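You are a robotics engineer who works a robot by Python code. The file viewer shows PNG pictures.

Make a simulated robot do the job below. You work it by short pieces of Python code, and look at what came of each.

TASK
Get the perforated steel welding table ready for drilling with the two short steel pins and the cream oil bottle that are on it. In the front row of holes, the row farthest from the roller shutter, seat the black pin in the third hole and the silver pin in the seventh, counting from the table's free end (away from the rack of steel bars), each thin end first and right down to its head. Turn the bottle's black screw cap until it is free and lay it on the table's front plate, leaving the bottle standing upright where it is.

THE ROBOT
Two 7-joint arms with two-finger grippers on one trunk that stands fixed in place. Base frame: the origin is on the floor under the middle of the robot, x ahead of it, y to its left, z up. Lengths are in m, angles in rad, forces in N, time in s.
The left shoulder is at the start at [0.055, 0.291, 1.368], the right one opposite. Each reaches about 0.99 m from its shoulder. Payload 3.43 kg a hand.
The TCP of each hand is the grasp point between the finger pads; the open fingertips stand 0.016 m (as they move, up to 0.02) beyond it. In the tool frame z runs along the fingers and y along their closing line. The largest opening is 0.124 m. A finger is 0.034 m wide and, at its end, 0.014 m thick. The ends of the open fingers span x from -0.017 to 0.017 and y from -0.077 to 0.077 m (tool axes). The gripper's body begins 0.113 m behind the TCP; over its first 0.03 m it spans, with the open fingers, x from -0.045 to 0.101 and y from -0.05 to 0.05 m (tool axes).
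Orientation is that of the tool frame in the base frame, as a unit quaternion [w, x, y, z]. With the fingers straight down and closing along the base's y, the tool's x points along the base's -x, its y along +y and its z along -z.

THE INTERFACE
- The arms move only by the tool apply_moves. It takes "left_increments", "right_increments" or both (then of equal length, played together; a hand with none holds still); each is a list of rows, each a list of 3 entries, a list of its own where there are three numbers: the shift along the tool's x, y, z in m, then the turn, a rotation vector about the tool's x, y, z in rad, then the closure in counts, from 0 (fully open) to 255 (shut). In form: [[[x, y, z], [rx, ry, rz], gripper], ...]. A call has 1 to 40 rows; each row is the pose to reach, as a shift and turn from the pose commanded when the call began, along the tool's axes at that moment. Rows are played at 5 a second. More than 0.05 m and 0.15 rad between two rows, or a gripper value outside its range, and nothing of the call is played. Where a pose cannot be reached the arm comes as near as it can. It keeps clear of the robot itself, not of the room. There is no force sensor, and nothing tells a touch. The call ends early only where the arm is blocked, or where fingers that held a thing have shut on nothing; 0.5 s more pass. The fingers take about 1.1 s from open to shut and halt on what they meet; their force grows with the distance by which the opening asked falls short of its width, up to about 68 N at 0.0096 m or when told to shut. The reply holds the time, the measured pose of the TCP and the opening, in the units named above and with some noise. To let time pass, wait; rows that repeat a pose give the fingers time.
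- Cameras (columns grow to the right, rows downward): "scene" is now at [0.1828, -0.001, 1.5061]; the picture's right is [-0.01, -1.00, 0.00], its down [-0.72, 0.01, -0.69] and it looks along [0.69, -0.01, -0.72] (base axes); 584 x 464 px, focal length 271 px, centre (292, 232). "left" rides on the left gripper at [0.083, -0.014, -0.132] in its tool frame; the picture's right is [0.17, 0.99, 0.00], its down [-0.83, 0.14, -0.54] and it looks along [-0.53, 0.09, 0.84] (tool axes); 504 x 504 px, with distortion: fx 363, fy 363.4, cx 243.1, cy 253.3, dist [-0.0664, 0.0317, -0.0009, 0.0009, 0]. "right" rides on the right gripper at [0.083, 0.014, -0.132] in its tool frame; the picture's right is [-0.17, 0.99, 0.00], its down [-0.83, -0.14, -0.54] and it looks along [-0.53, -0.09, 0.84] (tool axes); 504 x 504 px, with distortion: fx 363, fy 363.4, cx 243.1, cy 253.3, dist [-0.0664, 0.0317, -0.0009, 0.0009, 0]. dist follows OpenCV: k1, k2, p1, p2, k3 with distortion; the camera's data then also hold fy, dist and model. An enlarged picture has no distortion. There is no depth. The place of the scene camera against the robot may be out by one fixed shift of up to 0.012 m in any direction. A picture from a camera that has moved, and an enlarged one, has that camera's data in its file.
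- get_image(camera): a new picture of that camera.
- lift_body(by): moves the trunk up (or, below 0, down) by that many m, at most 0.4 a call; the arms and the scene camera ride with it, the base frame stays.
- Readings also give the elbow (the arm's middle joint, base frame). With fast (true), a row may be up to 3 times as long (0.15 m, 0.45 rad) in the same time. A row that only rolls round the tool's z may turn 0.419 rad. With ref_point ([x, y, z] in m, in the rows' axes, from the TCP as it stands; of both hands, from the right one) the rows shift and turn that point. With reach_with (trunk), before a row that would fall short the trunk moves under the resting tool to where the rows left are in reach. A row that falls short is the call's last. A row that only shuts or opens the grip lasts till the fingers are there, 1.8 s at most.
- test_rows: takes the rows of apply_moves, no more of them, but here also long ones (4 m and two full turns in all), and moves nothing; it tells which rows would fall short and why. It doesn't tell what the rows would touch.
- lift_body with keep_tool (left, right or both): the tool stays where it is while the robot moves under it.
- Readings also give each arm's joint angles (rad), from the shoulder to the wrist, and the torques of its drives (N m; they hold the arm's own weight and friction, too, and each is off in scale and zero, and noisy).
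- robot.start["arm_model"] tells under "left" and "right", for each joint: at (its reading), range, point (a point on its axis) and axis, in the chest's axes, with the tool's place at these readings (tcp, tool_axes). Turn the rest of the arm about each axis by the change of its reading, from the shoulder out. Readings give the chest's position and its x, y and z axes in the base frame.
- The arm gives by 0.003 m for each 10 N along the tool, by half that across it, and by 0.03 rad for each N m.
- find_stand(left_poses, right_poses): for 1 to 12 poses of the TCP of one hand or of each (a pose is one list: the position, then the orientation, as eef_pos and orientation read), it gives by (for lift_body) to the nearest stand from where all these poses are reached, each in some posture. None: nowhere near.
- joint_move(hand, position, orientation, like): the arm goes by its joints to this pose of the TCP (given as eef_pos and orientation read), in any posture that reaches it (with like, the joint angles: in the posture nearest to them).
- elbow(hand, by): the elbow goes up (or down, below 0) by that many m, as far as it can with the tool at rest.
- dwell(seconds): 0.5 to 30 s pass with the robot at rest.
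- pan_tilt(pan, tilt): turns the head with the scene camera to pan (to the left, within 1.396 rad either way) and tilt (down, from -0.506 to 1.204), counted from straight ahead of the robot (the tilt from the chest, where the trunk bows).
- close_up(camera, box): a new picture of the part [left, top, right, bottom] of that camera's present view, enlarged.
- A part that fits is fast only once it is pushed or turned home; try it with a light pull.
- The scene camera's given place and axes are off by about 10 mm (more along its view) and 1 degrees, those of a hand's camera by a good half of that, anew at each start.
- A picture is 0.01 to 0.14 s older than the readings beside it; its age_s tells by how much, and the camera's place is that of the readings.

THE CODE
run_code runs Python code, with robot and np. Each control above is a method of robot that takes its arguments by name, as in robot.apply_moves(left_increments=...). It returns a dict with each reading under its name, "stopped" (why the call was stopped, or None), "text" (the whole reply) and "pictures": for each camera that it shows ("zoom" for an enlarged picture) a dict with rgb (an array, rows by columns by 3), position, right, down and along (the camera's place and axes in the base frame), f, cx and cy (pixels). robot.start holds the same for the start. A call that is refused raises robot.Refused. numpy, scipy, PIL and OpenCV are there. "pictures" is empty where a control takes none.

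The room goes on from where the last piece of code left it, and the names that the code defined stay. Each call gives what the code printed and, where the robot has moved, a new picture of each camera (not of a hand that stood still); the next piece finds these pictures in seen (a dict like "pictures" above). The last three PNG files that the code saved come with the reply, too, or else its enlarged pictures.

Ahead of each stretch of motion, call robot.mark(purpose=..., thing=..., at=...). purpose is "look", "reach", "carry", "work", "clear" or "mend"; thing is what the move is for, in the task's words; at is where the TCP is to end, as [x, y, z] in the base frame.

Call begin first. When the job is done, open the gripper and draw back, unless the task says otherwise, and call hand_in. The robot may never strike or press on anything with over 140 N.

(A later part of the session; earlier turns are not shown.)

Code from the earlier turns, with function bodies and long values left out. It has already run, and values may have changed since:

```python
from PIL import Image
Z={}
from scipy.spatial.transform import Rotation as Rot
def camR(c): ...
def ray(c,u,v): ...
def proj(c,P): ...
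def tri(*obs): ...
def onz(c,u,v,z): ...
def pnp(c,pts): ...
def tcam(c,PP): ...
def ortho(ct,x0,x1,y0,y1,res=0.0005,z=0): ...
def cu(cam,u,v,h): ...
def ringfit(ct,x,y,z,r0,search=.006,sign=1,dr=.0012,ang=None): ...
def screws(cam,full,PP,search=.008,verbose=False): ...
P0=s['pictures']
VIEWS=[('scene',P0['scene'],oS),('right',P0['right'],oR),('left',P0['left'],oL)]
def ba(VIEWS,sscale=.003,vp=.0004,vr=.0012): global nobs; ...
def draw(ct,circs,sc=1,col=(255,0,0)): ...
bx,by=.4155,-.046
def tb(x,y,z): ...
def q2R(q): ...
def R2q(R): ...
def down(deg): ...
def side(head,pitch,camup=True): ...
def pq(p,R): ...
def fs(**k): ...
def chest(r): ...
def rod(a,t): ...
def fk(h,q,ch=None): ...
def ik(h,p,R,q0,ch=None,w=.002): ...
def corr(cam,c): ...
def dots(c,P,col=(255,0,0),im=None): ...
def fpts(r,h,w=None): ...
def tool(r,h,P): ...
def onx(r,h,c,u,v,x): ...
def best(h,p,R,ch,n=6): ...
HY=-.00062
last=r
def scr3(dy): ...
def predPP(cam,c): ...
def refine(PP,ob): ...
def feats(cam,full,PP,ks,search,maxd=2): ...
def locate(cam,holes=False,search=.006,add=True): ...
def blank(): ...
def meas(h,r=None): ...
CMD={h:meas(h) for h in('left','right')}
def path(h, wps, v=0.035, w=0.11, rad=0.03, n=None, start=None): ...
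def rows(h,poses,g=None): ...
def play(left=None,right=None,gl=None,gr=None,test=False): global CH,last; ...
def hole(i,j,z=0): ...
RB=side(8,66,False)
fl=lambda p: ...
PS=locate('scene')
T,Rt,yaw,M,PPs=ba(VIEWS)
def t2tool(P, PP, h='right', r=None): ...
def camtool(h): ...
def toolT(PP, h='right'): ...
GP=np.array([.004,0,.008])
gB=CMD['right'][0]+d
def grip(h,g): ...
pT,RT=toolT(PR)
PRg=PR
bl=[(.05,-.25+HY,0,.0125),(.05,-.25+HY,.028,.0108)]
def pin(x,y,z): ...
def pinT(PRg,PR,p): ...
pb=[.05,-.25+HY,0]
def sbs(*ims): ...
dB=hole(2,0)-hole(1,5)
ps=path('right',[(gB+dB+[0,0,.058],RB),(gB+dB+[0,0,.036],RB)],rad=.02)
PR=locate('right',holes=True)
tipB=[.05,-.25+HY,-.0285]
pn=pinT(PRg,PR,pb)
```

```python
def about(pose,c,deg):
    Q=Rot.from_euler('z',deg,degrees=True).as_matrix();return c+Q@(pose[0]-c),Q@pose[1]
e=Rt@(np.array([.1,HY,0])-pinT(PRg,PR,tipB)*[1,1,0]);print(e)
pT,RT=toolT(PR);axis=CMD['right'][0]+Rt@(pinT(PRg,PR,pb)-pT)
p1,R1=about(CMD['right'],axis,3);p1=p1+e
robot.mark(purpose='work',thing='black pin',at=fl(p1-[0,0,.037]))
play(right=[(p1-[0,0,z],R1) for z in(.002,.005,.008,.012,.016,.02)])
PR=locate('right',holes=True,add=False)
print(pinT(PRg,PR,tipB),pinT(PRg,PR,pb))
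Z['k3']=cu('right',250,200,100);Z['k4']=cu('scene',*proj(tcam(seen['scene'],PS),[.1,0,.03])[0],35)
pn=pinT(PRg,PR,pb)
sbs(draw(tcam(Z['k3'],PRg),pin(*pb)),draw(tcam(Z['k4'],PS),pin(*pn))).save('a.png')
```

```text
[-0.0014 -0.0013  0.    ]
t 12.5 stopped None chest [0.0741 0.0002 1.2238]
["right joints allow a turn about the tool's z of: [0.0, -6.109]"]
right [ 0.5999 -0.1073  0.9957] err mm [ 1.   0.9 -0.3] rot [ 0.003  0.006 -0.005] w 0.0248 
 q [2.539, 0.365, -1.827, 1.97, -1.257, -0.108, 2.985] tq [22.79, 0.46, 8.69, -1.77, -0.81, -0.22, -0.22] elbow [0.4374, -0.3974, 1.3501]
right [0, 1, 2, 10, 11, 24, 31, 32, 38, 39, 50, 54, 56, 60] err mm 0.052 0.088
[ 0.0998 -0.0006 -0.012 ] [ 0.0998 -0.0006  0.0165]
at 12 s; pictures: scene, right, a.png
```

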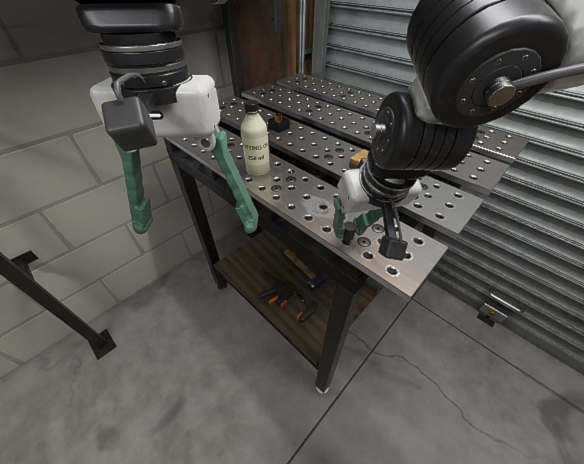

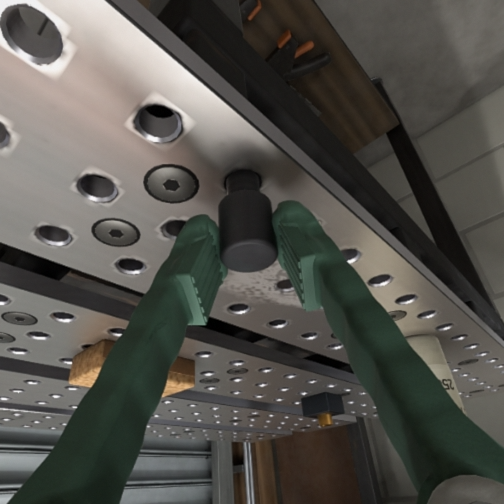

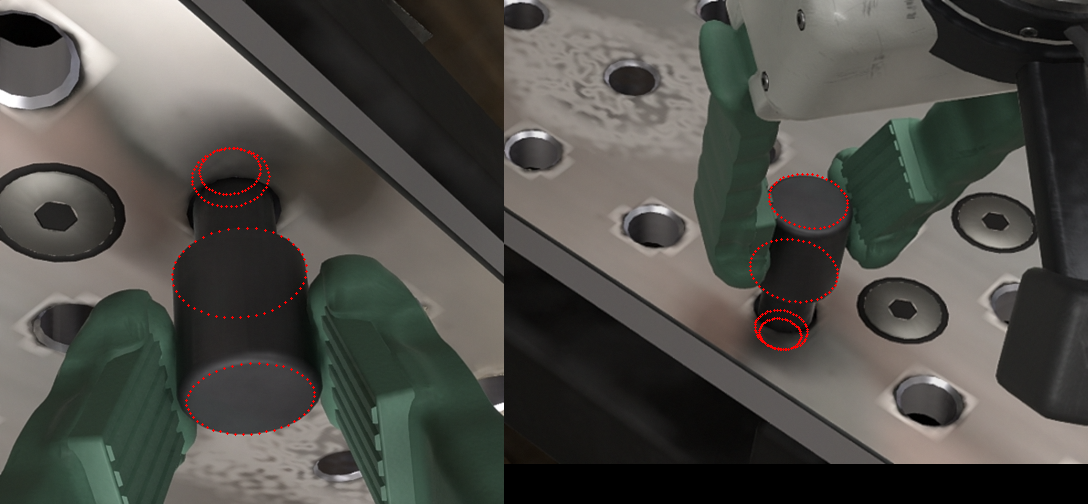

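```python
p2=CMD['right'][0]
play(right=[(p2-[0,0,z],R1) for z in(.004,.009,.014,.017,.0185)])
PR=locate('right',holes=True,add=False)
print(pinT(PRg,PR,tipB),pinT(PRg,PR,pb))
Z['k3']=cu('right',250,200,100);Z['k4']=cu('scene',*proj(tcam(seen['scene'],PS),[.1,0,.02])[0],35)
sbs(draw(tcam(Z['k3'],PR),pin(.1,HY,0)[:2]),draw(tcam(Z['k4'],PS),pin(.1,HY,0)[:2])).save('a.png')
```

```text
t 13.6 stopped None chest [0.0741 0.0001 1.2238]
["right joints allow a turn about the tool's z of: [0.0, -6.109]"]
right [ 0.5989 -0.1075  0.9793] err mm [0.  0.7 1.8] rot [ 0.001  0.004 -0.005] w 0.0248 
 q [2.51, 0.363, -1.84, 1.972, -1.246, -0.145, 2.986] tq [20.32, -1.02, 8.25, -0.37, -0.78, 0.38, -0.19] elbow [0.4391, -0.3973, 1.3397]
right [0, 1, 10, 11, 31, 32, 38, 39, 43, 49, 50, 56, 60] err mm 0.046 0.096
[ 0.1    -0.0005 -0.0284] [ 0.0999 -0.0005  0.0001]
at 14 s; pictures: scene, right, a.png
```

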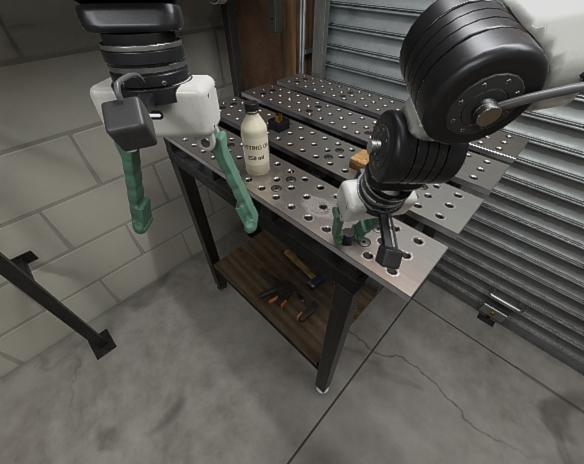

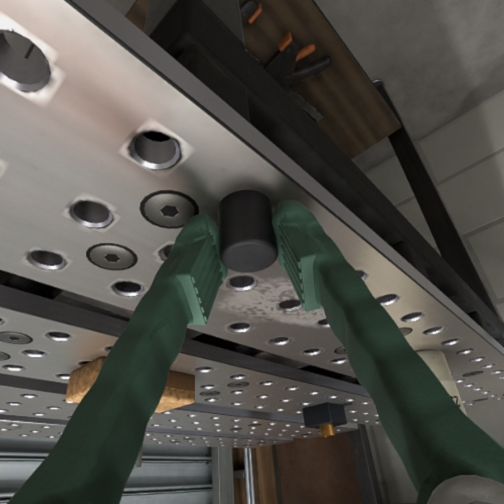

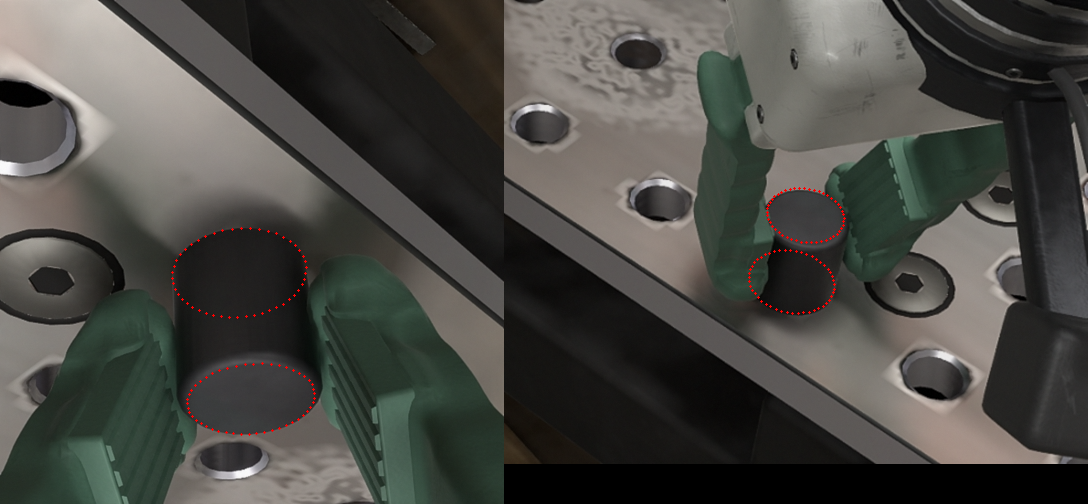

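```python
RS=R1
gS=CMD['right'][0]+tb(.2,-.25+HY,.058)-hole(2,0)+[0,0,.002]
preS=gS-RS[:,2]*.035
robot.mark(purpose='clear',thing='black pin',at=fl(CMD['right'][0]+[0,0,.04]))
grip('right',165)
robot.mark(purpose='reach',thing='silver pin',at=fl(gS))
p=CMD['right'][0]
ps=path('right',[(p+[0,0,.06],RS),(preS+[-.05,.01,.025],RS),(preS,RS)],rad=.025)
t=play(right=ps,test=True)
if 'every row' in t['text']:
    play(right=ps)
    PR=locate('right',holes=True);pT,RT=toolT(PR);print(pT+RT@GP)
    PS=locate('scene',add=False)
    Z['k3']=cu('right',250,200,100);Z['k4']=cu('scene',*proj(tcam(seen['scene'],PS),[.2,-.25,.07])[0],25)
    sbs(draw(tcam(Z['k3'],PR),pin(.2,-.25+HY,.058)),draw(tcam(Z['k4'],PS),pin(.2,-.25+HY,.058))).save('a.png')
```

```text
t 14.4 stopped None chest [0.0738 0.     1.2238]
["right joints allow a turn about the tool's z of: [0.0, -6.109]"]
right [ 0.5981 -0.1065  0.9771] err mm [-0.8  1.7 -0.4] rot [0.002 0.    0.003] w 0.0441 
 q [2.505, 0.367, -1.841, 1.977, -1.241, -0.15, 2.978] tq [22.59, -1.26, 9.88, -1.29, -0.12, -0.29, -0.23] elbow [0.4412, -0.399, 1.3384]
every row is in reach
t 17.3 stopped None chest [ 0.0739 -0.0004  1.2232]
["right joints allow a turn about the tool's z of: [1.047, -5.411]"]
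right [ 0.8339 -0.2159  1.068 ] err mm [ 1.6  1.2 -1.4] rot [0.    0.008 0.005] w 0.0441 
 q [2.531, 0.243, -1.995, 0.92, -1.159, 0.302, 2.131] tq [29.34, -1.02, 7.37, -2.64, 0.75, -0.43, -0.21] elbow [0.4495, -0.3555, 1.3443]
right [10, 20, 21, 22, 23, 41, 51, 57, 63, 69, 70] err mm 0.059 0.121
[ 0.1867 -0.243   0.1077]
scene [0, 1, 2, 3, 4, 5, 6, 7, 8, 9, 10, 11, 20] err mm 0.036 0.096
at 17 s; pictures: scene, right, a.png
```

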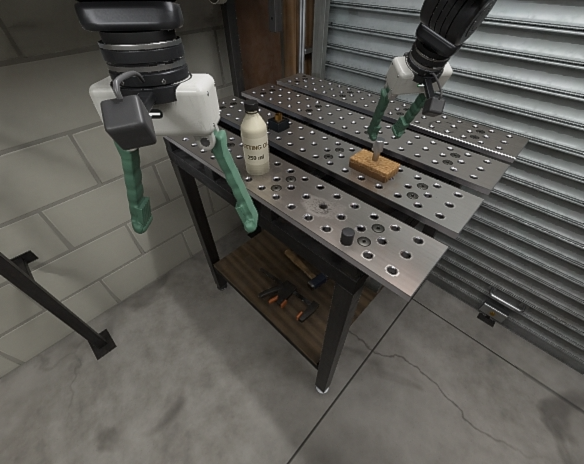

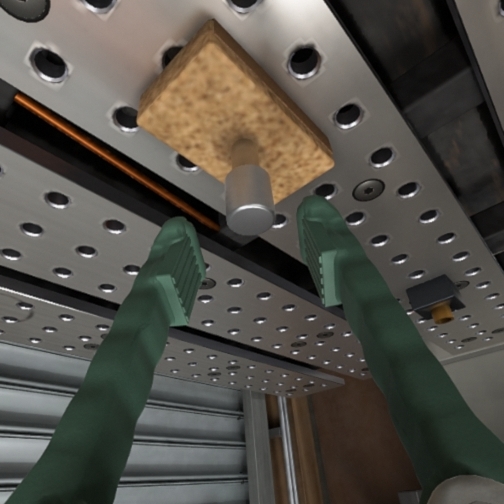

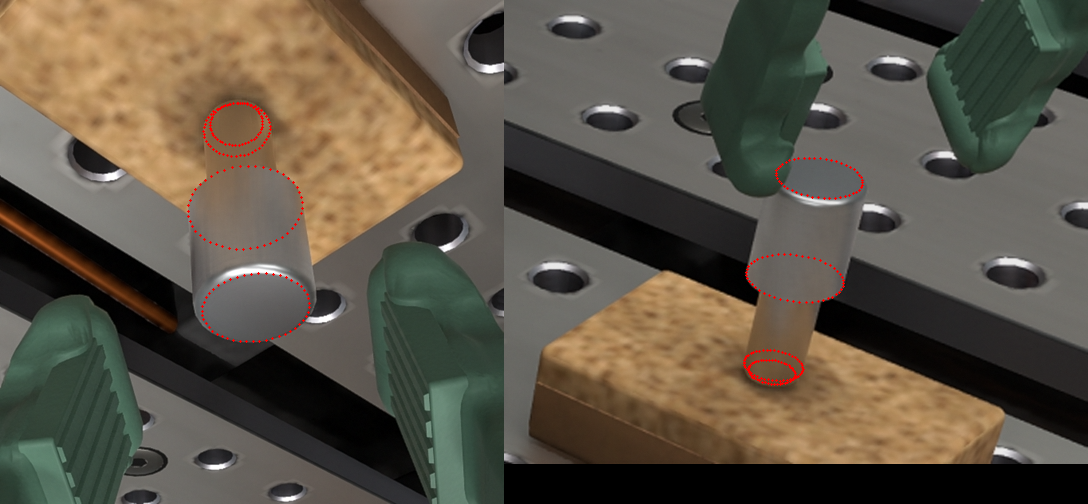

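```python
d=Rt@(np.array([.1997,-.25+HY,.058+.0187])-(pT+RT@GP));gS=CMD['right'][0]+d;print(d)
robot.mark(purpose='reach',thing='silver pin',at=fl(gS))
play(right=path('right',[(gS,RS)],v=.015),gr=175)
PR=locate('right',holes=True,add=False);pT,RT=toolT(PR);e=RT.T@(np.array([.2,-.25+HY,.0767])-(pT+RT@GP));print(e)
if abs(e[1])<.001 and np.abs(e).max()<.0025:
    play(right=[CMD['right']]*2,gr=[200,225])
    PR=locate('right',holes=True,add=False)
pn=pinT(PRg,PR,pb);print(pn)
Z['k3']=cu('right',250,200,100);Z['k4']=cu('scene',*proj(tcam(seen['scene'],PS),[.2,-.25,.06])[0],25)
sbs(draw(tcam(Z['k3'],PR),pin(.2,-.25+HY,.058)),draw(tcam(Z['k4'],PS),pin(.2,-.25+HY,.058))).save('a.png')
```

```text
[ 0.0146  0.0038 -0.031 ]
t 18.6 stopped None chest [ 0.0737 -0.0006  1.2232]
["right joints allow a turn about the tool's z of: [1.222, -5.411]"]
right [ 0.847  -0.214   1.0361] err mm [ 0.1 -0.7 -2.3] rot [ 0.002  0.007 -0.003] w 0.0381 
 q [2.468, 0.206, -2.005, 0.843, -1.122, 0.293, 2.114] tq [29.24, -0.75, 6.07, -2.77, 0.77, -0.3, -0.18] elbow [0.4581, -0.34, 1.3247]
right [10, 20, 21, 22, 23, 51, 57, 63, 69, 70, 75, 76] err mm 0.048 0.107
[-0.0017  0.0004  0.0001]
t 19.8 stopped None chest [ 0.074  -0.0004  1.2232]
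["right joints allow a turn about the tool's z of: [1.222, -5.411]"]
right [ 0.8472 -0.2141  1.0359] err mm [ 0.3 -0.8 -2.5] rot [ 0.002  0.007 -0.003] w 0.0242 
 q [2.468, 0.208, -2.005, 0.845, -1.122, 0.293, 2.114] tq [29.71, -0.92, 6.21, -2.74, 0.68, -0.33, -0.19] elbow [0.4589, -0.3414, 1.3214]
right [10, 15, 20, 21, 22, 23, 51, 57, 63, 64, 69, 70, 75, 76] err mm 0.05 0.105
[ 0.1993 -0.2511  0.0571]
at 20 s; pictures: scene, right, a.png
```

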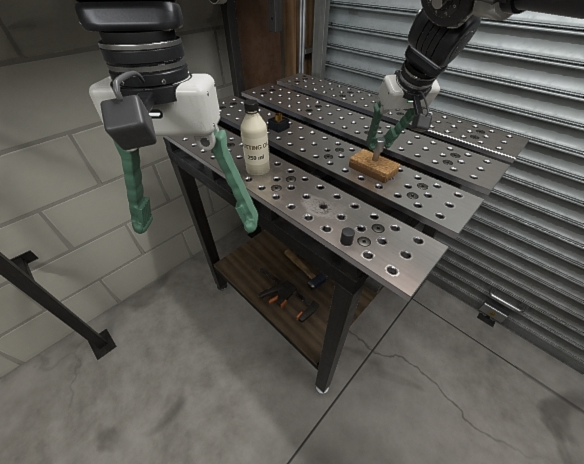

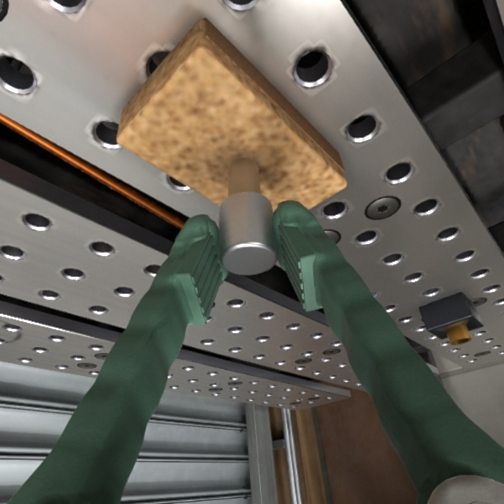

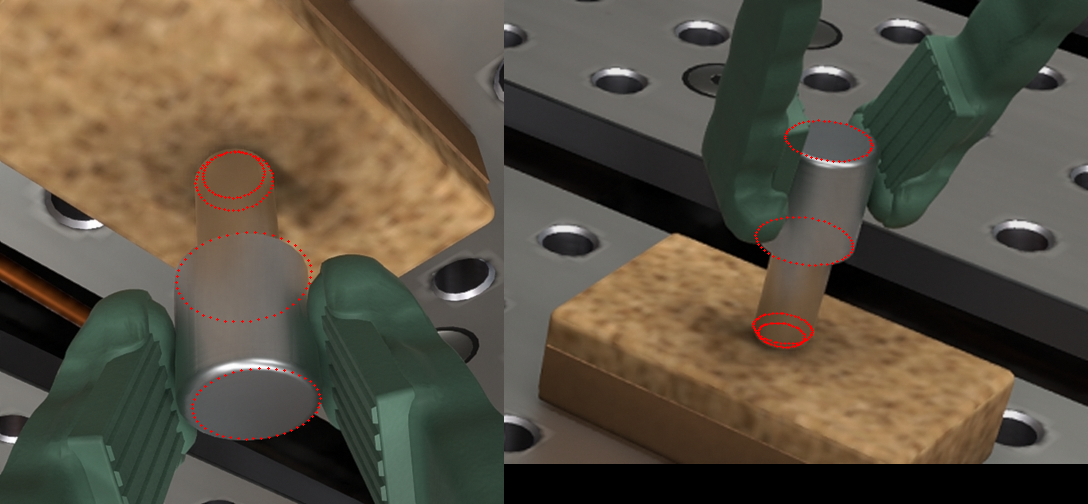

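```python
PRs=PR;psv=np.array([.1997,-.251,.058])
print(draw.__name__)
def inT(p): return Rt.T@(np.array(p)-T)
print('rack upright',inT(tri((corr('scene',P0['scene']),280,80),(corr('scene',seen['scene']),277,31))[0]))
def track(h,poses,q):
    out=[]
    for p,R in poses:
        q,e=ik(h,p,R,q);q,e=ik(h,p,R,q);out.append((q,e))
    return out
capP=tb(bx,by,.17);holdP=tb(bx,by,.065)
def show(h,name,poses):
    ps=path(h,[poses[0]],n=25);q=track(h,ps,np.array(last[h+'_joint angles']))[-1][0]
    print(name)
    for q,e in track(h,poses,q)[::3]:
        P=fk(h,q)[2];print('  ',q.round(2),round(e,4),'elb',P[3].round(2),'j5',P[4].round(2),'j6',P[5].round(2))
for pt in(20,35):
    show('left','A left cap up %d'%pt,[(capP,side(a,pt,True)) for a in range(-70,21,10)])
show('left','A left cap dn',[(capP,side(a,30,False)) for a in range(-70,21,10)])
show('right','A right hold up',[(holdP,side(60,18,True))])
show('right','A right hold dn',[(holdP,side(60,30,False))])
show('left','B left hold dn',[(holdP,side(-60,5,False))])
show('left','B left hold up',[(holdP,side(-60,5,True))])
show('right','B right cap up',[(capP,side(a,15,True)) for a in range(-20,71,10)])
show('right','B right cap dn',[(capP,side(a,15,False)) for a in range(-20,71,10)])
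```

```text
draw
rack upright [ 0.7282 -0.4265  0.2146]
A left cap up 20
   [ 1.94 -0.03  0.86  0.35 -1.32 -1.19  2.97] 0.0 elb [0.47 0.3  1.16] j5 [0.75 0.35 1.15] j6 [0.78 0.3  1.2 ]
   [ 1.6  -0.39  0.64  1.27 -0.89 -1.26  2.99] 0.0264 elb [0.42 0.16 1.05] j5 [0.66 0.26 1.14] j6 [0.7  0.23 1.2 ]
   [ 1.36 -0.18 -0.31  1.59  0.34 -1.17  2.98] 0.0 elb [0.38 0.21 0.97] j5 [0.57 0.12 1.15] j6 [0.63 0.12 1.2 ]
   [ 1.7  -0.22 -0.92  1.08  1.39 -1.19  2.9 ] 0.0 elb [0.43 0.18 1.07] j5 [ 0.59 -0.03  1.15] j6 [0.64 0.   1.2 ]
A left cap up 35
   [ 2.03 -0.07  0.81  0.35 -1.15 -1.43  2.92] 0.0 elb [0.48 0.29 1.19] j5 [0.75 0.32 1.2 ] j6 [0.79 0.27 1.26]
   [ 1.68 -0.39  0.54  1.25 -0.72 -1.54  2.99] 0.0078 elb [0.43 0.16 1.08] j5 [0.66 0.23 1.2 ] j6 [0.71 0.21 1.26]
   [ 1.53 -0.19 -0.31  1.45  0.37 -1.46  2.99] 0.0 elb [0.42 0.21 1.02] j5 [0.6  0.12 1.2 ] j6 [0.66 0.12 1.26]
   [ 1.84 -0.21 -0.92  0.97  1.28 -1.55  2.99] 0.0 elb [0.45 0.19 1.12] j5 [ 0.63 -0.01  1.2 ] j6 [0.67 0.01 1.26]
A left cap dn
   [ 2.35  0.38 -1.89  0.88 -0.39  0.78  1.48] 0.0 elb [0.45 0.4  1.28] j5 [0.71 0.31 1.28] j6 [0.78 0.28 1.24]
   [ 2.39  0.5  -1.81  1.38 -0.48 -0.01  1.86] 0.0 elb [0.43 0.45 1.29] j5 [0.64 0.27 1.28] j6 [0.69 0.22 1.24]
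   [ 2.43  0.33 -1.77  1.45 -0.85 -0.55  2.4 ] 0.0 elb [0.45 0.38 1.31] j5 [0.61 0.16 1.3 ] j6 [0.65 0.12 1.24]
   [ 2.41 -0.06 -1.74  1.   -1.36 -0.7   2.92] 0.0 elb [0.46 0.23 1.31] j5 [0.63 0.01 1.32] j6 [0.66 0.01 1.24]
A right hold up
   [ 1.93 -0.15  0.02  0.04 -0.92 -0.26  2.99] 0.0278 elb [ 0.47 -0.23  1.17] j5 [ 0.73 -0.19  1.09] j6 [ 0.77 -0.12  1.09]
A right hold dn
   [ 2.19  0.13 -1.86  0.92 -0.29  0.31  1.64] 0.0 elb [ 0.48 -0.31  1.22] j5 [ 0.69 -0.15  1.17] j6 [ 0.75 -0.1   1.14]
B left hold dn
   [ 1.94  0.52 -1.76  1.09  0.23  0.47  1.51] 0.0 elb [0.43 0.45 1.14] j5 [0.67 0.34 1.05] j6 [0.73 0.29 1.04]
B left hold up
   [ 1.57 -0.1   0.69  0.69 -1.33 -0.69  2.98] 0.0 elb [0.43 0.27 1.02] j5 [0.69 0.35 0.99] j6 [0.73 0.29 1.04]
B right cap up
   [ 2.11 -0.39 -1.4   0.65 -0.64 -1.37 -1.05] 0.0 elb [ 0.44 -0.12  1.21] j5 [0.6  0.1  1.23] j6 [0.63 0.16 1.18]
   [ 2.17  0.03 -1.57  1.26 -0.54 -0.99 -1.1 ] 0.0 elb [ 0.48 -0.27  1.22] j5 [ 0.6  -0.02  1.23] j6 [0.62 0.04 1.18]
   [ 2.2   0.25 -1.69  1.31 -0.22 -0.33 -1.39] 0.0 elb [ 0.47 -0.36  1.23] j5 [ 0.63 -0.13  1.21] j6 [ 0.67 -0.07  1.18]
   [ 2.18  0.18 -1.74  0.85 -0.13  0.56 -1.58] 0.0 elb [ 0.48 -0.33  1.22] j5 [ 0.71 -0.19  1.2 ] j6 [ 0.77 -0.14  1.18]
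B right cap dn
   [ 2.11 -0.39 -1.41  0.64 -0.65 -1.36  2.1 ] 0.0 elb [ 0.43 -0.12  1.21] j5 [0.6  0.1  1.23] j6 [0.63 0.16 1.18]
   [ 2.17  0.03 -1.58  1.26 -0.55 -0.98  2.06] 0.0 elb [ 0.48 -0.27  1.23] j5 [ 0.6  -0.02  1.23] j6 [0.62 0.04 1.18]
   [ 2.2   0.25 -1.71  1.31 -0.21 -0.32  1.76] 0.0 elb [ 0.47 -0.36  1.23] j5 [ 0.63 -0.13  1.21] j6 [ 0.67 -0.07  1.18]
   [ 2.18  0.18 -1.75  0.85 -0.12  0.56  1.58] 0.0 elb [ 0.48 -0.33  1.22] j5 [ 0.71 -0.19  1.2 ] j6 [ 0.77 -0.14  1.18]
at 20 s; pictures: none, as the robot has not moved
```

```python
T,Rt,yaw,M,PPs=ba(VIEWS,vp=.0007,vr=.002)
capP=tb(bx,by,.17)
RC0=side(-68,20,False);preC=capP-RC0[:,2]*.065
pT,RT=toolT(PR);axis=CMD['right'][0]+Rt@(psv-pT)
pa,R7=about(CMD['right'],axis,12)
g7=pa+tb(.3,HY,0)-tb(*psv)
pl=path('left',[(capP-RC0[:,2]*.17+[-.05,0,-.02],Rot.from_matrix([RC0,CMD['left'][1]]).mean([.8,.2]).as_matrix()),(preC,RC0)],rad=.06,w=.125);n=len(pl);print(n)
p=CMD['right'][0]
pr=path('right',[(p+[0,0,.03],RS),(g7+[0,0,.075],R7),(g7+[0,0,.036],R7)],rad=.02,n=n)
t=play(left=pl,right=pr,gl=125,test=True)
print(np.array([inT(a[0]) for a in pl]));print(np.array([inT(a[0]) for a in pr]))
```

```text
T [ 0.5281 -0.1776  0.9497] [0.0014 0.0026 0.0015] yaw [45.0211  0.1009] sc 0.001 0.0015 dy 0.02546 rms 0.64 max 4.12
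M [[-4.5527 -4.0527  0.8769  7.9556  0.5625  3.8947]
 [-2.632  -2.7802  3.6709  2.5275 -9.6038  5.2282]
 [ 0.5486 -4.8495 12.9886 -4.8998  0.6397  4.9681]]
V [[-0.  -0.  -0.1  0.2  0.   0.1]
 [ 0.   0.3  0.2 -0.2 -0.6  0. ]
 [-0.4 -0.2 -0.5 -0.4 -0.6  0. ]
 [ 0.  -0.   0.  -0.  -0.1  0.1]
 [ 0.2 -0.7 -0.5 -0.5 -1.  -0.6]
 [ 0.4  0.1  0.6  0.   0.7  0.4]
 [ 0.2 -0.4  0.4  0.   0.8 -0. ]
 [-0.   0.   0.   0.1  0.1 -0. ]
 [-0.   1.2  0.6  0.4  0.6 -1. ]
 [-0.1  0.2 -0.  -0.6 -0.9  1.2]
 [-0.2  0.3 -0.1  1.4  0.3  1.2]
 [-0.2 -1.  -0.4 -0.3  0.1 -0.3]]
17
every row is in reach
[[0.2044 0.2281 0.1611]
 [0.2219 0.2213 0.1645]
 [0.2428 0.2133 0.1687]
 [0.2638 0.2052 0.1728]
 [0.2847 0.1972 0.177 ]
 [0.3057 0.1891 0.1811]
 [0.3266 0.181  0.1852]
 [0.3476 0.173  0.1894]
 [0.3685 0.1649 0.1935]
 [0.3895 0.1569 0.1976]
 [0.4099 0.1482 0.2016]
 [0.4257 0.134  0.2037]
 [0.436  0.1133 0.2038]
 [0.4407 0.0859 0.2016]
 [0.4405 0.0527 0.1976]
 [0.4398 0.0244 0.194 ]
 [0.4394 0.0102 0.1922]]
[[ 0.2001 -0.2507  0.0978]
 [ 0.2017 -0.2467  0.1114]
 [ 0.2073 -0.2329  0.1177]
 [ 0.2153 -0.2127  0.1167]
 [ 0.2235 -0.1924  0.1156]
 [ 0.2316 -0.1722  0.1146]
 [ 0.2397 -0.1519  0.1135]
 [ 0.2478 -0.1316  0.1125]
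 [ 0.2559 -0.1113  0.1114]
 [ 0.2641 -0.0911  0.1104]
 [ 0.2722 -0.0708  0.1093]
 [ 0.2803 -0.0505  0.1083]
 [ 0.2884 -0.0303  0.1072]
 [ 0.2959 -0.0115  0.1046]
 [ 0.2999 -0.0018  0.0928]
 [ 0.3003 -0.0006  0.0758]
 [ 0.3003 -0.0006  0.0667]]
at 20 s; pictures: scene
```

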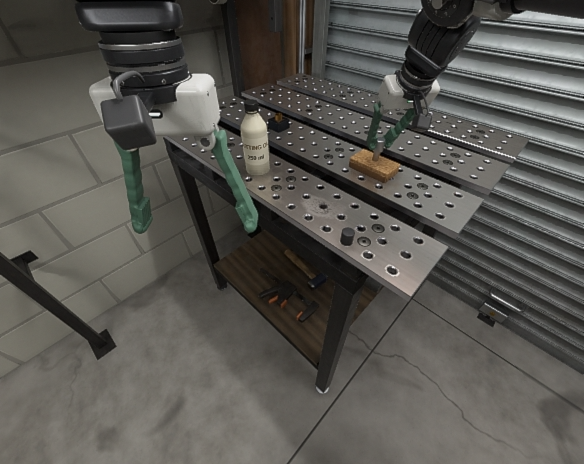

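```python
robot.mark(purpose='carry',thing='silver pin',at=fl(g7))
play(left=pl,right=pr,gl=125)
PR=locate('right',holes=True);PS=locate('scene',add=False)
tipS=psv-[0,0,.0285]
print(pinT(PRs,PR,tipS),pinT(PRs,PR,psv))
Z['k3']=cu('right',250,200,100);Z['k4']=cu('scene',*proj(tcam(seen['scene'],PS),[.3,0,.03])[0],30)
pn=pinT(PRs,PR,psv)
sbs(draw(tcam(Z['k3'],PRs),pin(*psv)),draw(tcam(Z['k4'],PS),pin(*pn))).save('a.png')
```

```text
t 23.7 stopped None chest [ 0.0745 -0.0004  1.2233]
["left joints allow a turn about the tool's z of: [5.061, -2.443]", "right joints allow a turn about the tool's z of: [0.873, -0.524]"]
left [0.8313 0.1409 1.144 ] err mm [-0.1  0.5  2. ] rot [ 0.    -0.002 -0.007] w 0.0626 
 q [2.274, 0.618, -1.717, 1.114, -0.337, 0.707, 1.44] tq [27.78, -2.11, 11.68, -3.28, 2.23, 0.04, 0.11] elbow [0.4203, 0.4907, 1.2511]
right [0.7412 0.0338 1.0157] err mm [ 0.4 -0.7 -0.7] rot [-0.     0.006  0.   ] w 0.0242 
 q [2.471, -0.052, -1.878, 1.108, -1.126, 0.147, 2.4] tq [27.48, 1.87, 9.3, -2.26, 0.95, -0.56, -0.21] elbow [0.4564, -0.2412, 1.329]
right [9, 10, 54, 56, 61, 62, 63, 69] err mm 0.027 0.067
scene [0, 1, 2, 3, 4, 5, 6, 7, 10, 11, 12, 13, 14, 16, 17] err mm 0.046 0.072
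[ 0.3001 -0.0005  0.009 ] [ 0.3001 -0.0005  0.0375]
at 24 s; pictures: scene, right, left, a.png
```

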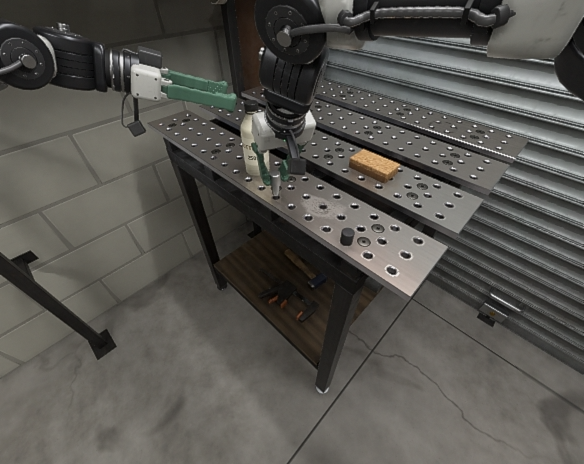

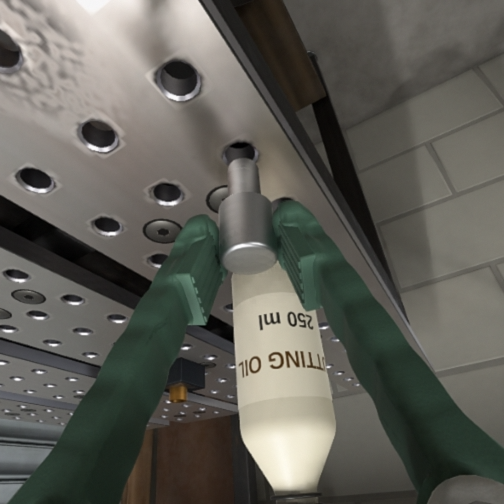

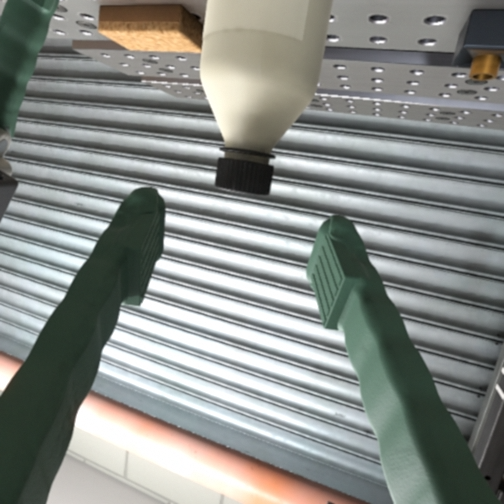

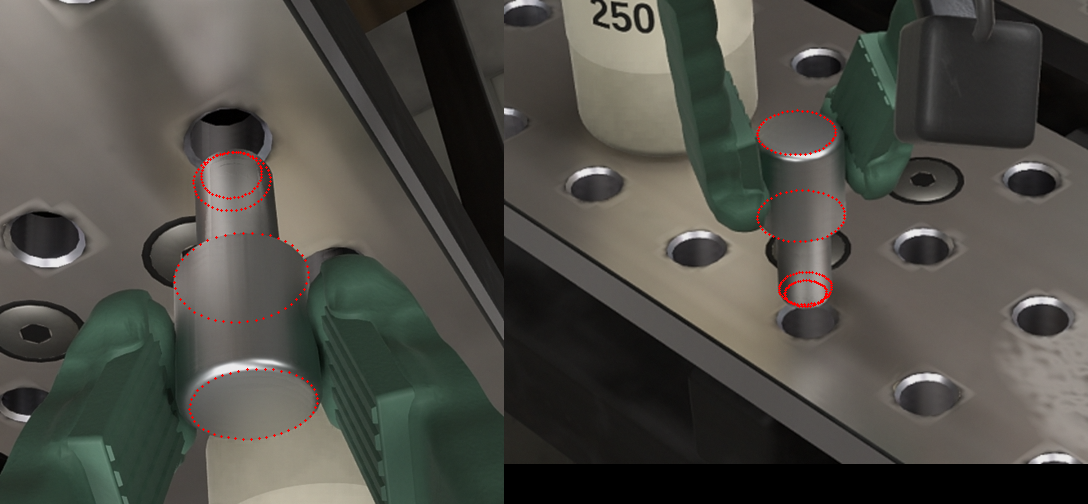

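```python
Zb1=robot.close_up(camera='right',box=[160,250,410,500])['pictures']['zoom'];PRb1=PR
p1=CMD['right'][0]
robot.mark(purpose='work',thing='silver pin',at=fl(p1-[0,0,.039]))
play(right=[(p1-[0,0,z],R7) for z in(.003,.007,.011,.015,.02)])
PR=locate('right',holes=True,add=False);pn=pinT(PRs,PR,psv);print(pn)
k3=cu('right',250,200,100)
chg=np.abs(k3['rgb'][330:440,190:310].astype(float)-Z['k3']['rgb'][330:440,190:310]).mean();print(chg)
if pn[2]<.0195 and np.hypot(pn[0]-.3,pn[1]-HY)<.001 and chg<12:
    p2=CMD['right'][0];h=pn[2]
    play(right=[(p2-[0,0,z],R7) for z in(.004,.009,h-.003,h,h+.002)])
    PR=locate('right',holes=True,add=False);pn=pinT(PRs,PR,psv);print(pn)
Z['k3']=cu('right',250,200,100);Z['k4']=cu('scene',*proj(tcam(seen['scene'],PS),[.3,0,.02])[0],30)
sbs(draw(tcam(Z['k3'],PR),pin(.3,HY,0)[:2]),draw(tcam(Z['k4'],PS),pin(.3,HY,0)[:2])).save('a.png')
```

```text
t 25.0 stopped None chest [0.0724 0.0006 1.2228]
["right joints allow a turn about the tool's z of: [0.873, -0.524]"]
right [0.7403 0.0346 1.0049] err mm [-0.5  0.1  8.5] rot [ 0.004 -0.002 -0.003] w 0.0242 
 q [2.452, -0.045, -1.874, 1.121, -1.115, 0.119, 2.403] tq [15.03, 0.2, 3.66, 0.86, -0.48, 0.67, -0.15] elbow [0.4566, -0.2438, 1.3226]
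right [10, 62, 69] err mm 0.009 0.013
[0.2996 0.0005 0.0279]
13.659974747474747
at 25 s; pictures: scene, right, a.png
```

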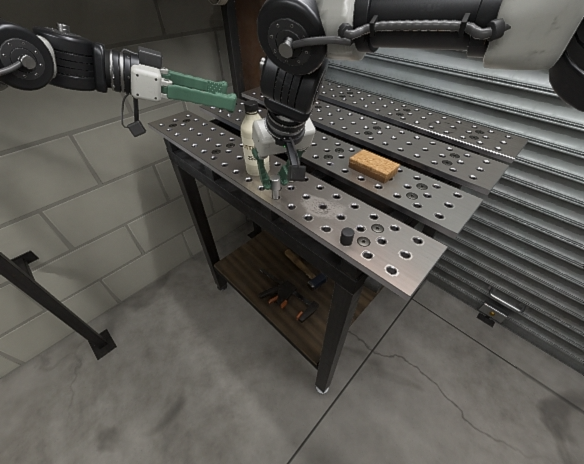

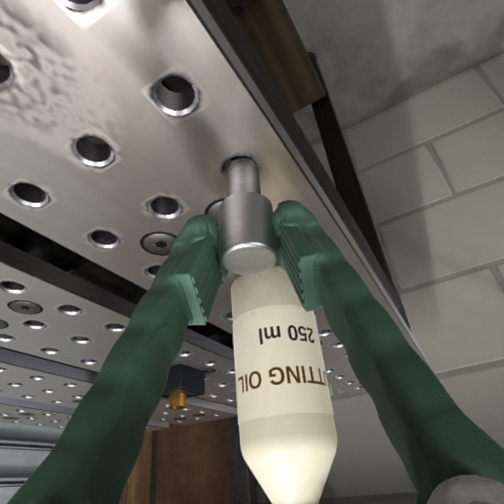

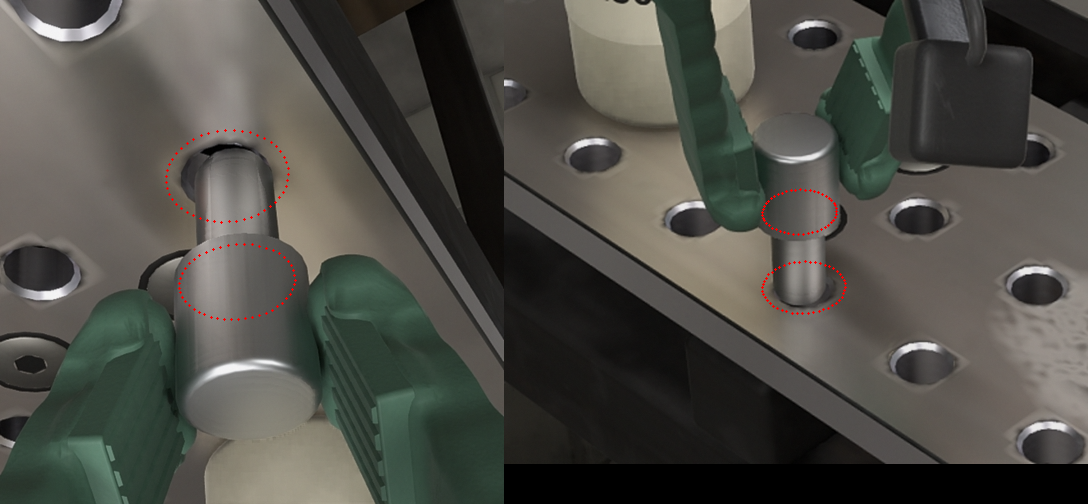

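```python
PS=locate('scene',add=False)
Z['k5']=cu('right',241,175,38);Z['k6']=cu('scene',*proj(tcam(seen['scene'],PS),[.3,0,.01])[0],14)
pn=pinT(PRs,PR,psv)
def both(ct):
    d=dict(ct);d['rgb']=draw(ct,[(.3,HY,0,.0092)],col=(0,255,0));return draw(d,pin(*pn))
sbs(both(tcam(Z['k5'],PR)),both(tcam(Z['k6'],PS))).resize((1632,756),Image.BICUBIC).save('a.png')
sbs(Z['k5']['rgb'],Z['k6']['rgb']).resize((1632,756),Image.BICUBIC).save('b.png')
```

```text
scene [0, 1, 2, 3, 4, 5, 6, 7, 10, 11, 12, 13, 16, 17] err mm 0.044 0.067
at 25 s; pictures: a.png, b.png
```

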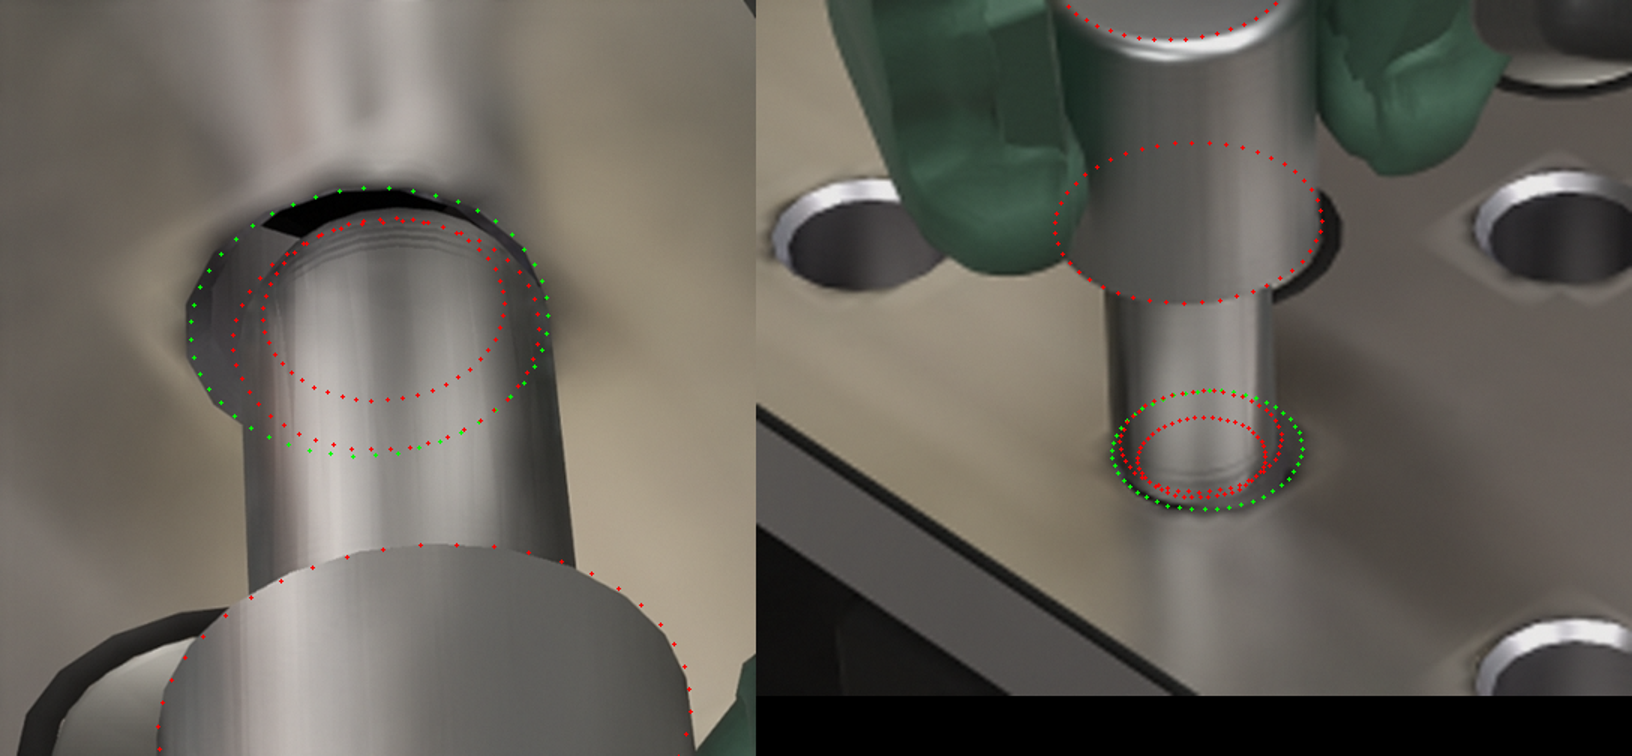

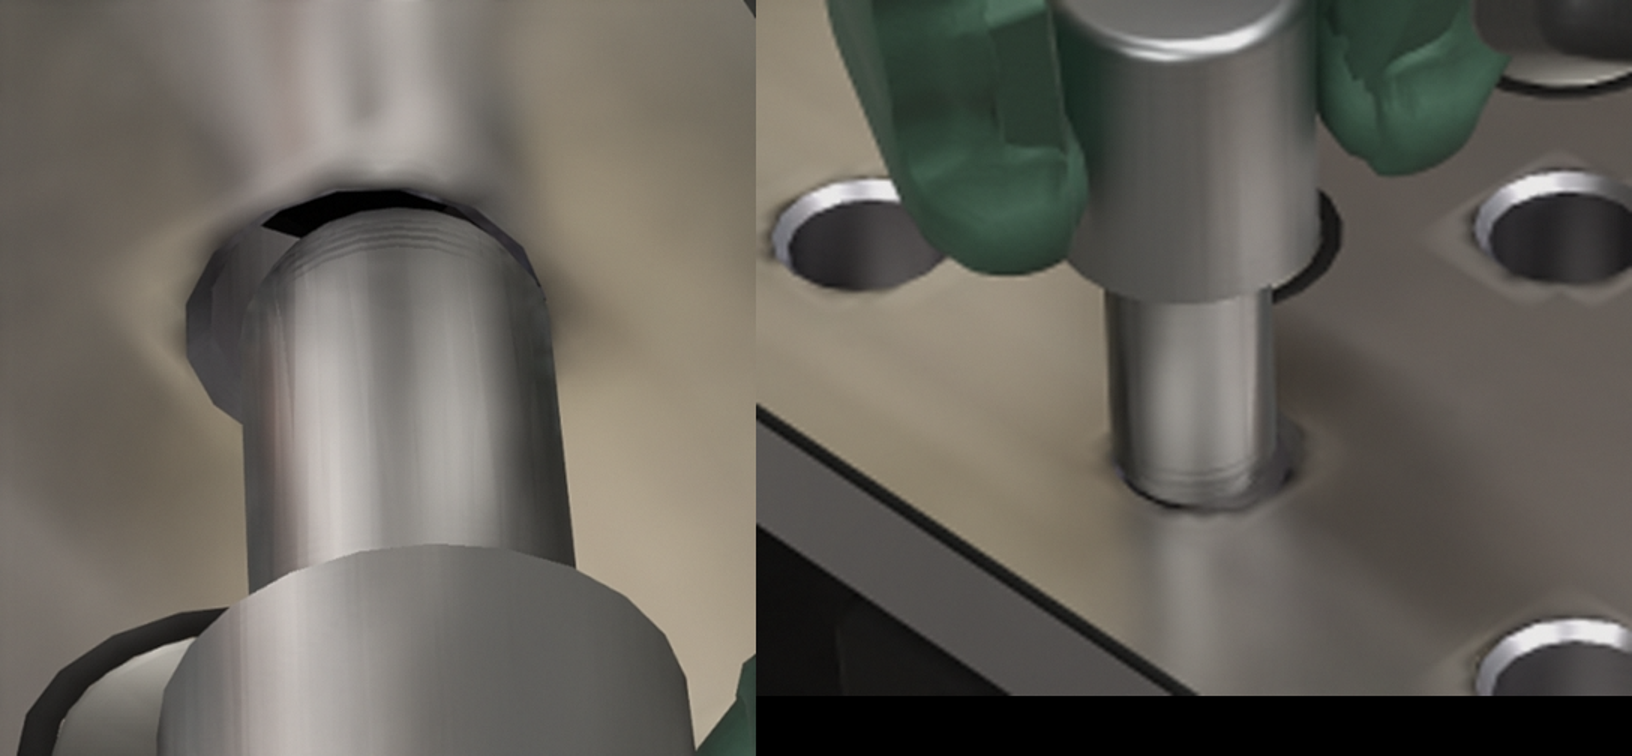

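```python
fw=np.array([np.cos(np.radians(23)),np.sin(np.radians(23)),0]);lf=np.cross([0,0,1],fw)
# true tip in the grasp-time table frame
tipS=psv-[0,0,.028]+Rt.T@(Rot.from_euler('z',-12,degrees=True).apply(lf))*.00058
pT,RT=toolT(PR);tp=pinT(PRs,PR,tipS);print(tp)
c=CMD['right'][0]+Rt@(tp-pT);Q=Rot.from_rotvec(-.018*fw).as_matrix()
p3=c+Q@(CMD['right'][0]-c)+Rt@(np.array([.3,HY,0])-tp*[1,1,0]);R8=Q@R7
robot.mark(purpose='mend',thing='silver pin',at=fl(p3+[0,0,.011]))
play(right=[(CMD['right'][0]+[0,0,.011],R7),(p3+[0,0,.013],R8),(p3+[0,0,.011],R8)])
def look7():
    global PR,PS
    PR=locate('right',holes=True,add=False);PS=locate('scene',add=False)
    tp=pinT(PRs,PR,tipS);hp=pinT(PRs,PR,psv);print('tip',((tp-[.3,HY,0])*1000).round(2),'head',((hp-[.3,HY,0])*1000).round(2))
    Z['k5']=cu('right',241,175,38);Z['k6']=cu('scene',*proj(tcam(seen['scene'],PS),[.3,0,.01])[0],14)
    def both(ct):
        d=dict(ct);d['rgb']=draw(ct,[(.3,HY,0,.0092)],col=(0,255,0));return draw(d,[(*hp,.0125),(*(tp+[0,0,.002]),.0079),(*tp,.0066)])
    sbs(both(tcam(Z['k5'],PR)),both(tcam(Z['k6'],PS))).resize((1632,756),Image.BICUBIC).save('a.png')
    return tp,hp
tp,hp=look7()
```

```text
[ 0.3001  0.0009 -0.0001]
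t 26.1 stopped None chest [0.0752 0.0009 1.2236]
["right joints allow a turn about the tool's z of: [0.873, -0.349]"]
right [0.7413 0.034  1.0061] err mm [-0.1 -0.2 -1.3] rot [-0.001  0.005  0.   ] w 0.0242 
 q [2.457, -0.059, -1.878, 1.108, -1.133, 0.12, 2.396] tq [27.76, 2.63, 9.06, -2.24, 0.81, -0.49, -0.2] elbow [0.457, -0.2394, 1.3221]
right [10, 54, 55, 56, 61, 62, 63, 69] err mm 0.025 0.037
scene [0, 1, 2, 3, 4, 5, 6, 7, 10, 11, 12, 13, 16, 17, 21] err mm 0.029 0.082
tip [-0.04 -0.81 -0.29] head [-0.08 -0.8  27.71]
at 26 s; pictures: scene, a.png
```

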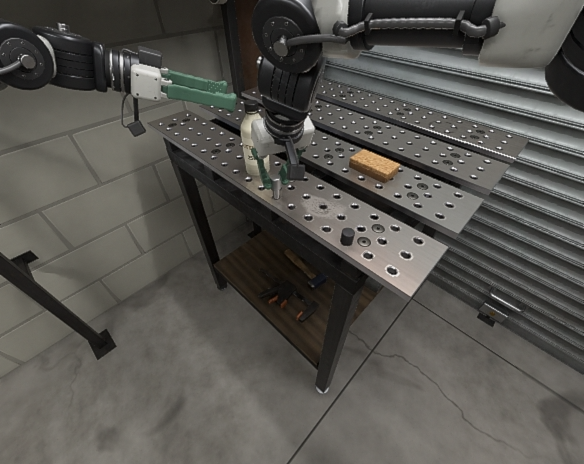

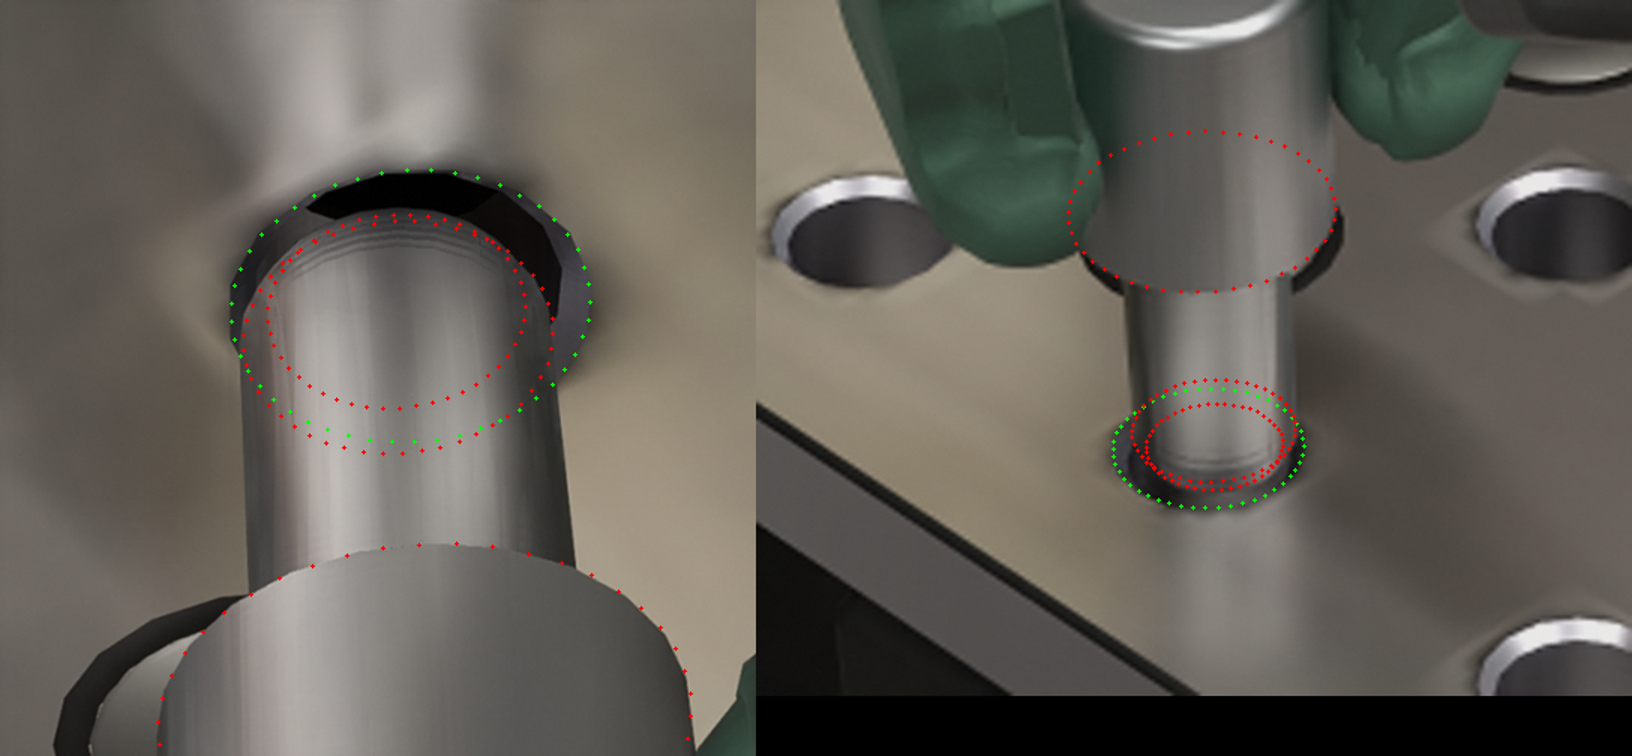

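```python
p4=CMD['right'][0]+Rt@np.array([0,.0004,0])
robot.mark(purpose='work',thing='silver pin',at=fl(p4-[0,0,.03]))
play(right=[(p4-[0,0,z],R8) for z in(.001,.003,.006)])
tp,hp=look7()
```

```text
t 27.0 stopped None chest [0.0751 0.0008 1.2236]
["right joints allow a turn about the tool's z of: [0.873, -0.349]"]
right [0.7422 0.0355 1.0001] err mm [ 1.   1.  -1.3] rot [-0.     0.003  0.001] w 0.0242 
 q [2.449, -0.058, -1.878, 1.117, -1.127, 0.105, 2.402] tq [26.33, 1.22, 9.29, -2.01, 0.26, 0.21, -0.26] elbow [0.4559, -0.2398, 1.3204]
right [10, 55, 56, 61, 62, 69] err mm 0.053 0.114
scene [0, 1, 2, 3, 4, 5, 6, 7, 10, 11, 12, 13, 16, 17] err mm 0.035 0.075
tip [ 0.23 -0.1  -5.89] head [ 0.11 -0.04 22.11]
at 27 s; pictures: scene, right, a.png
```

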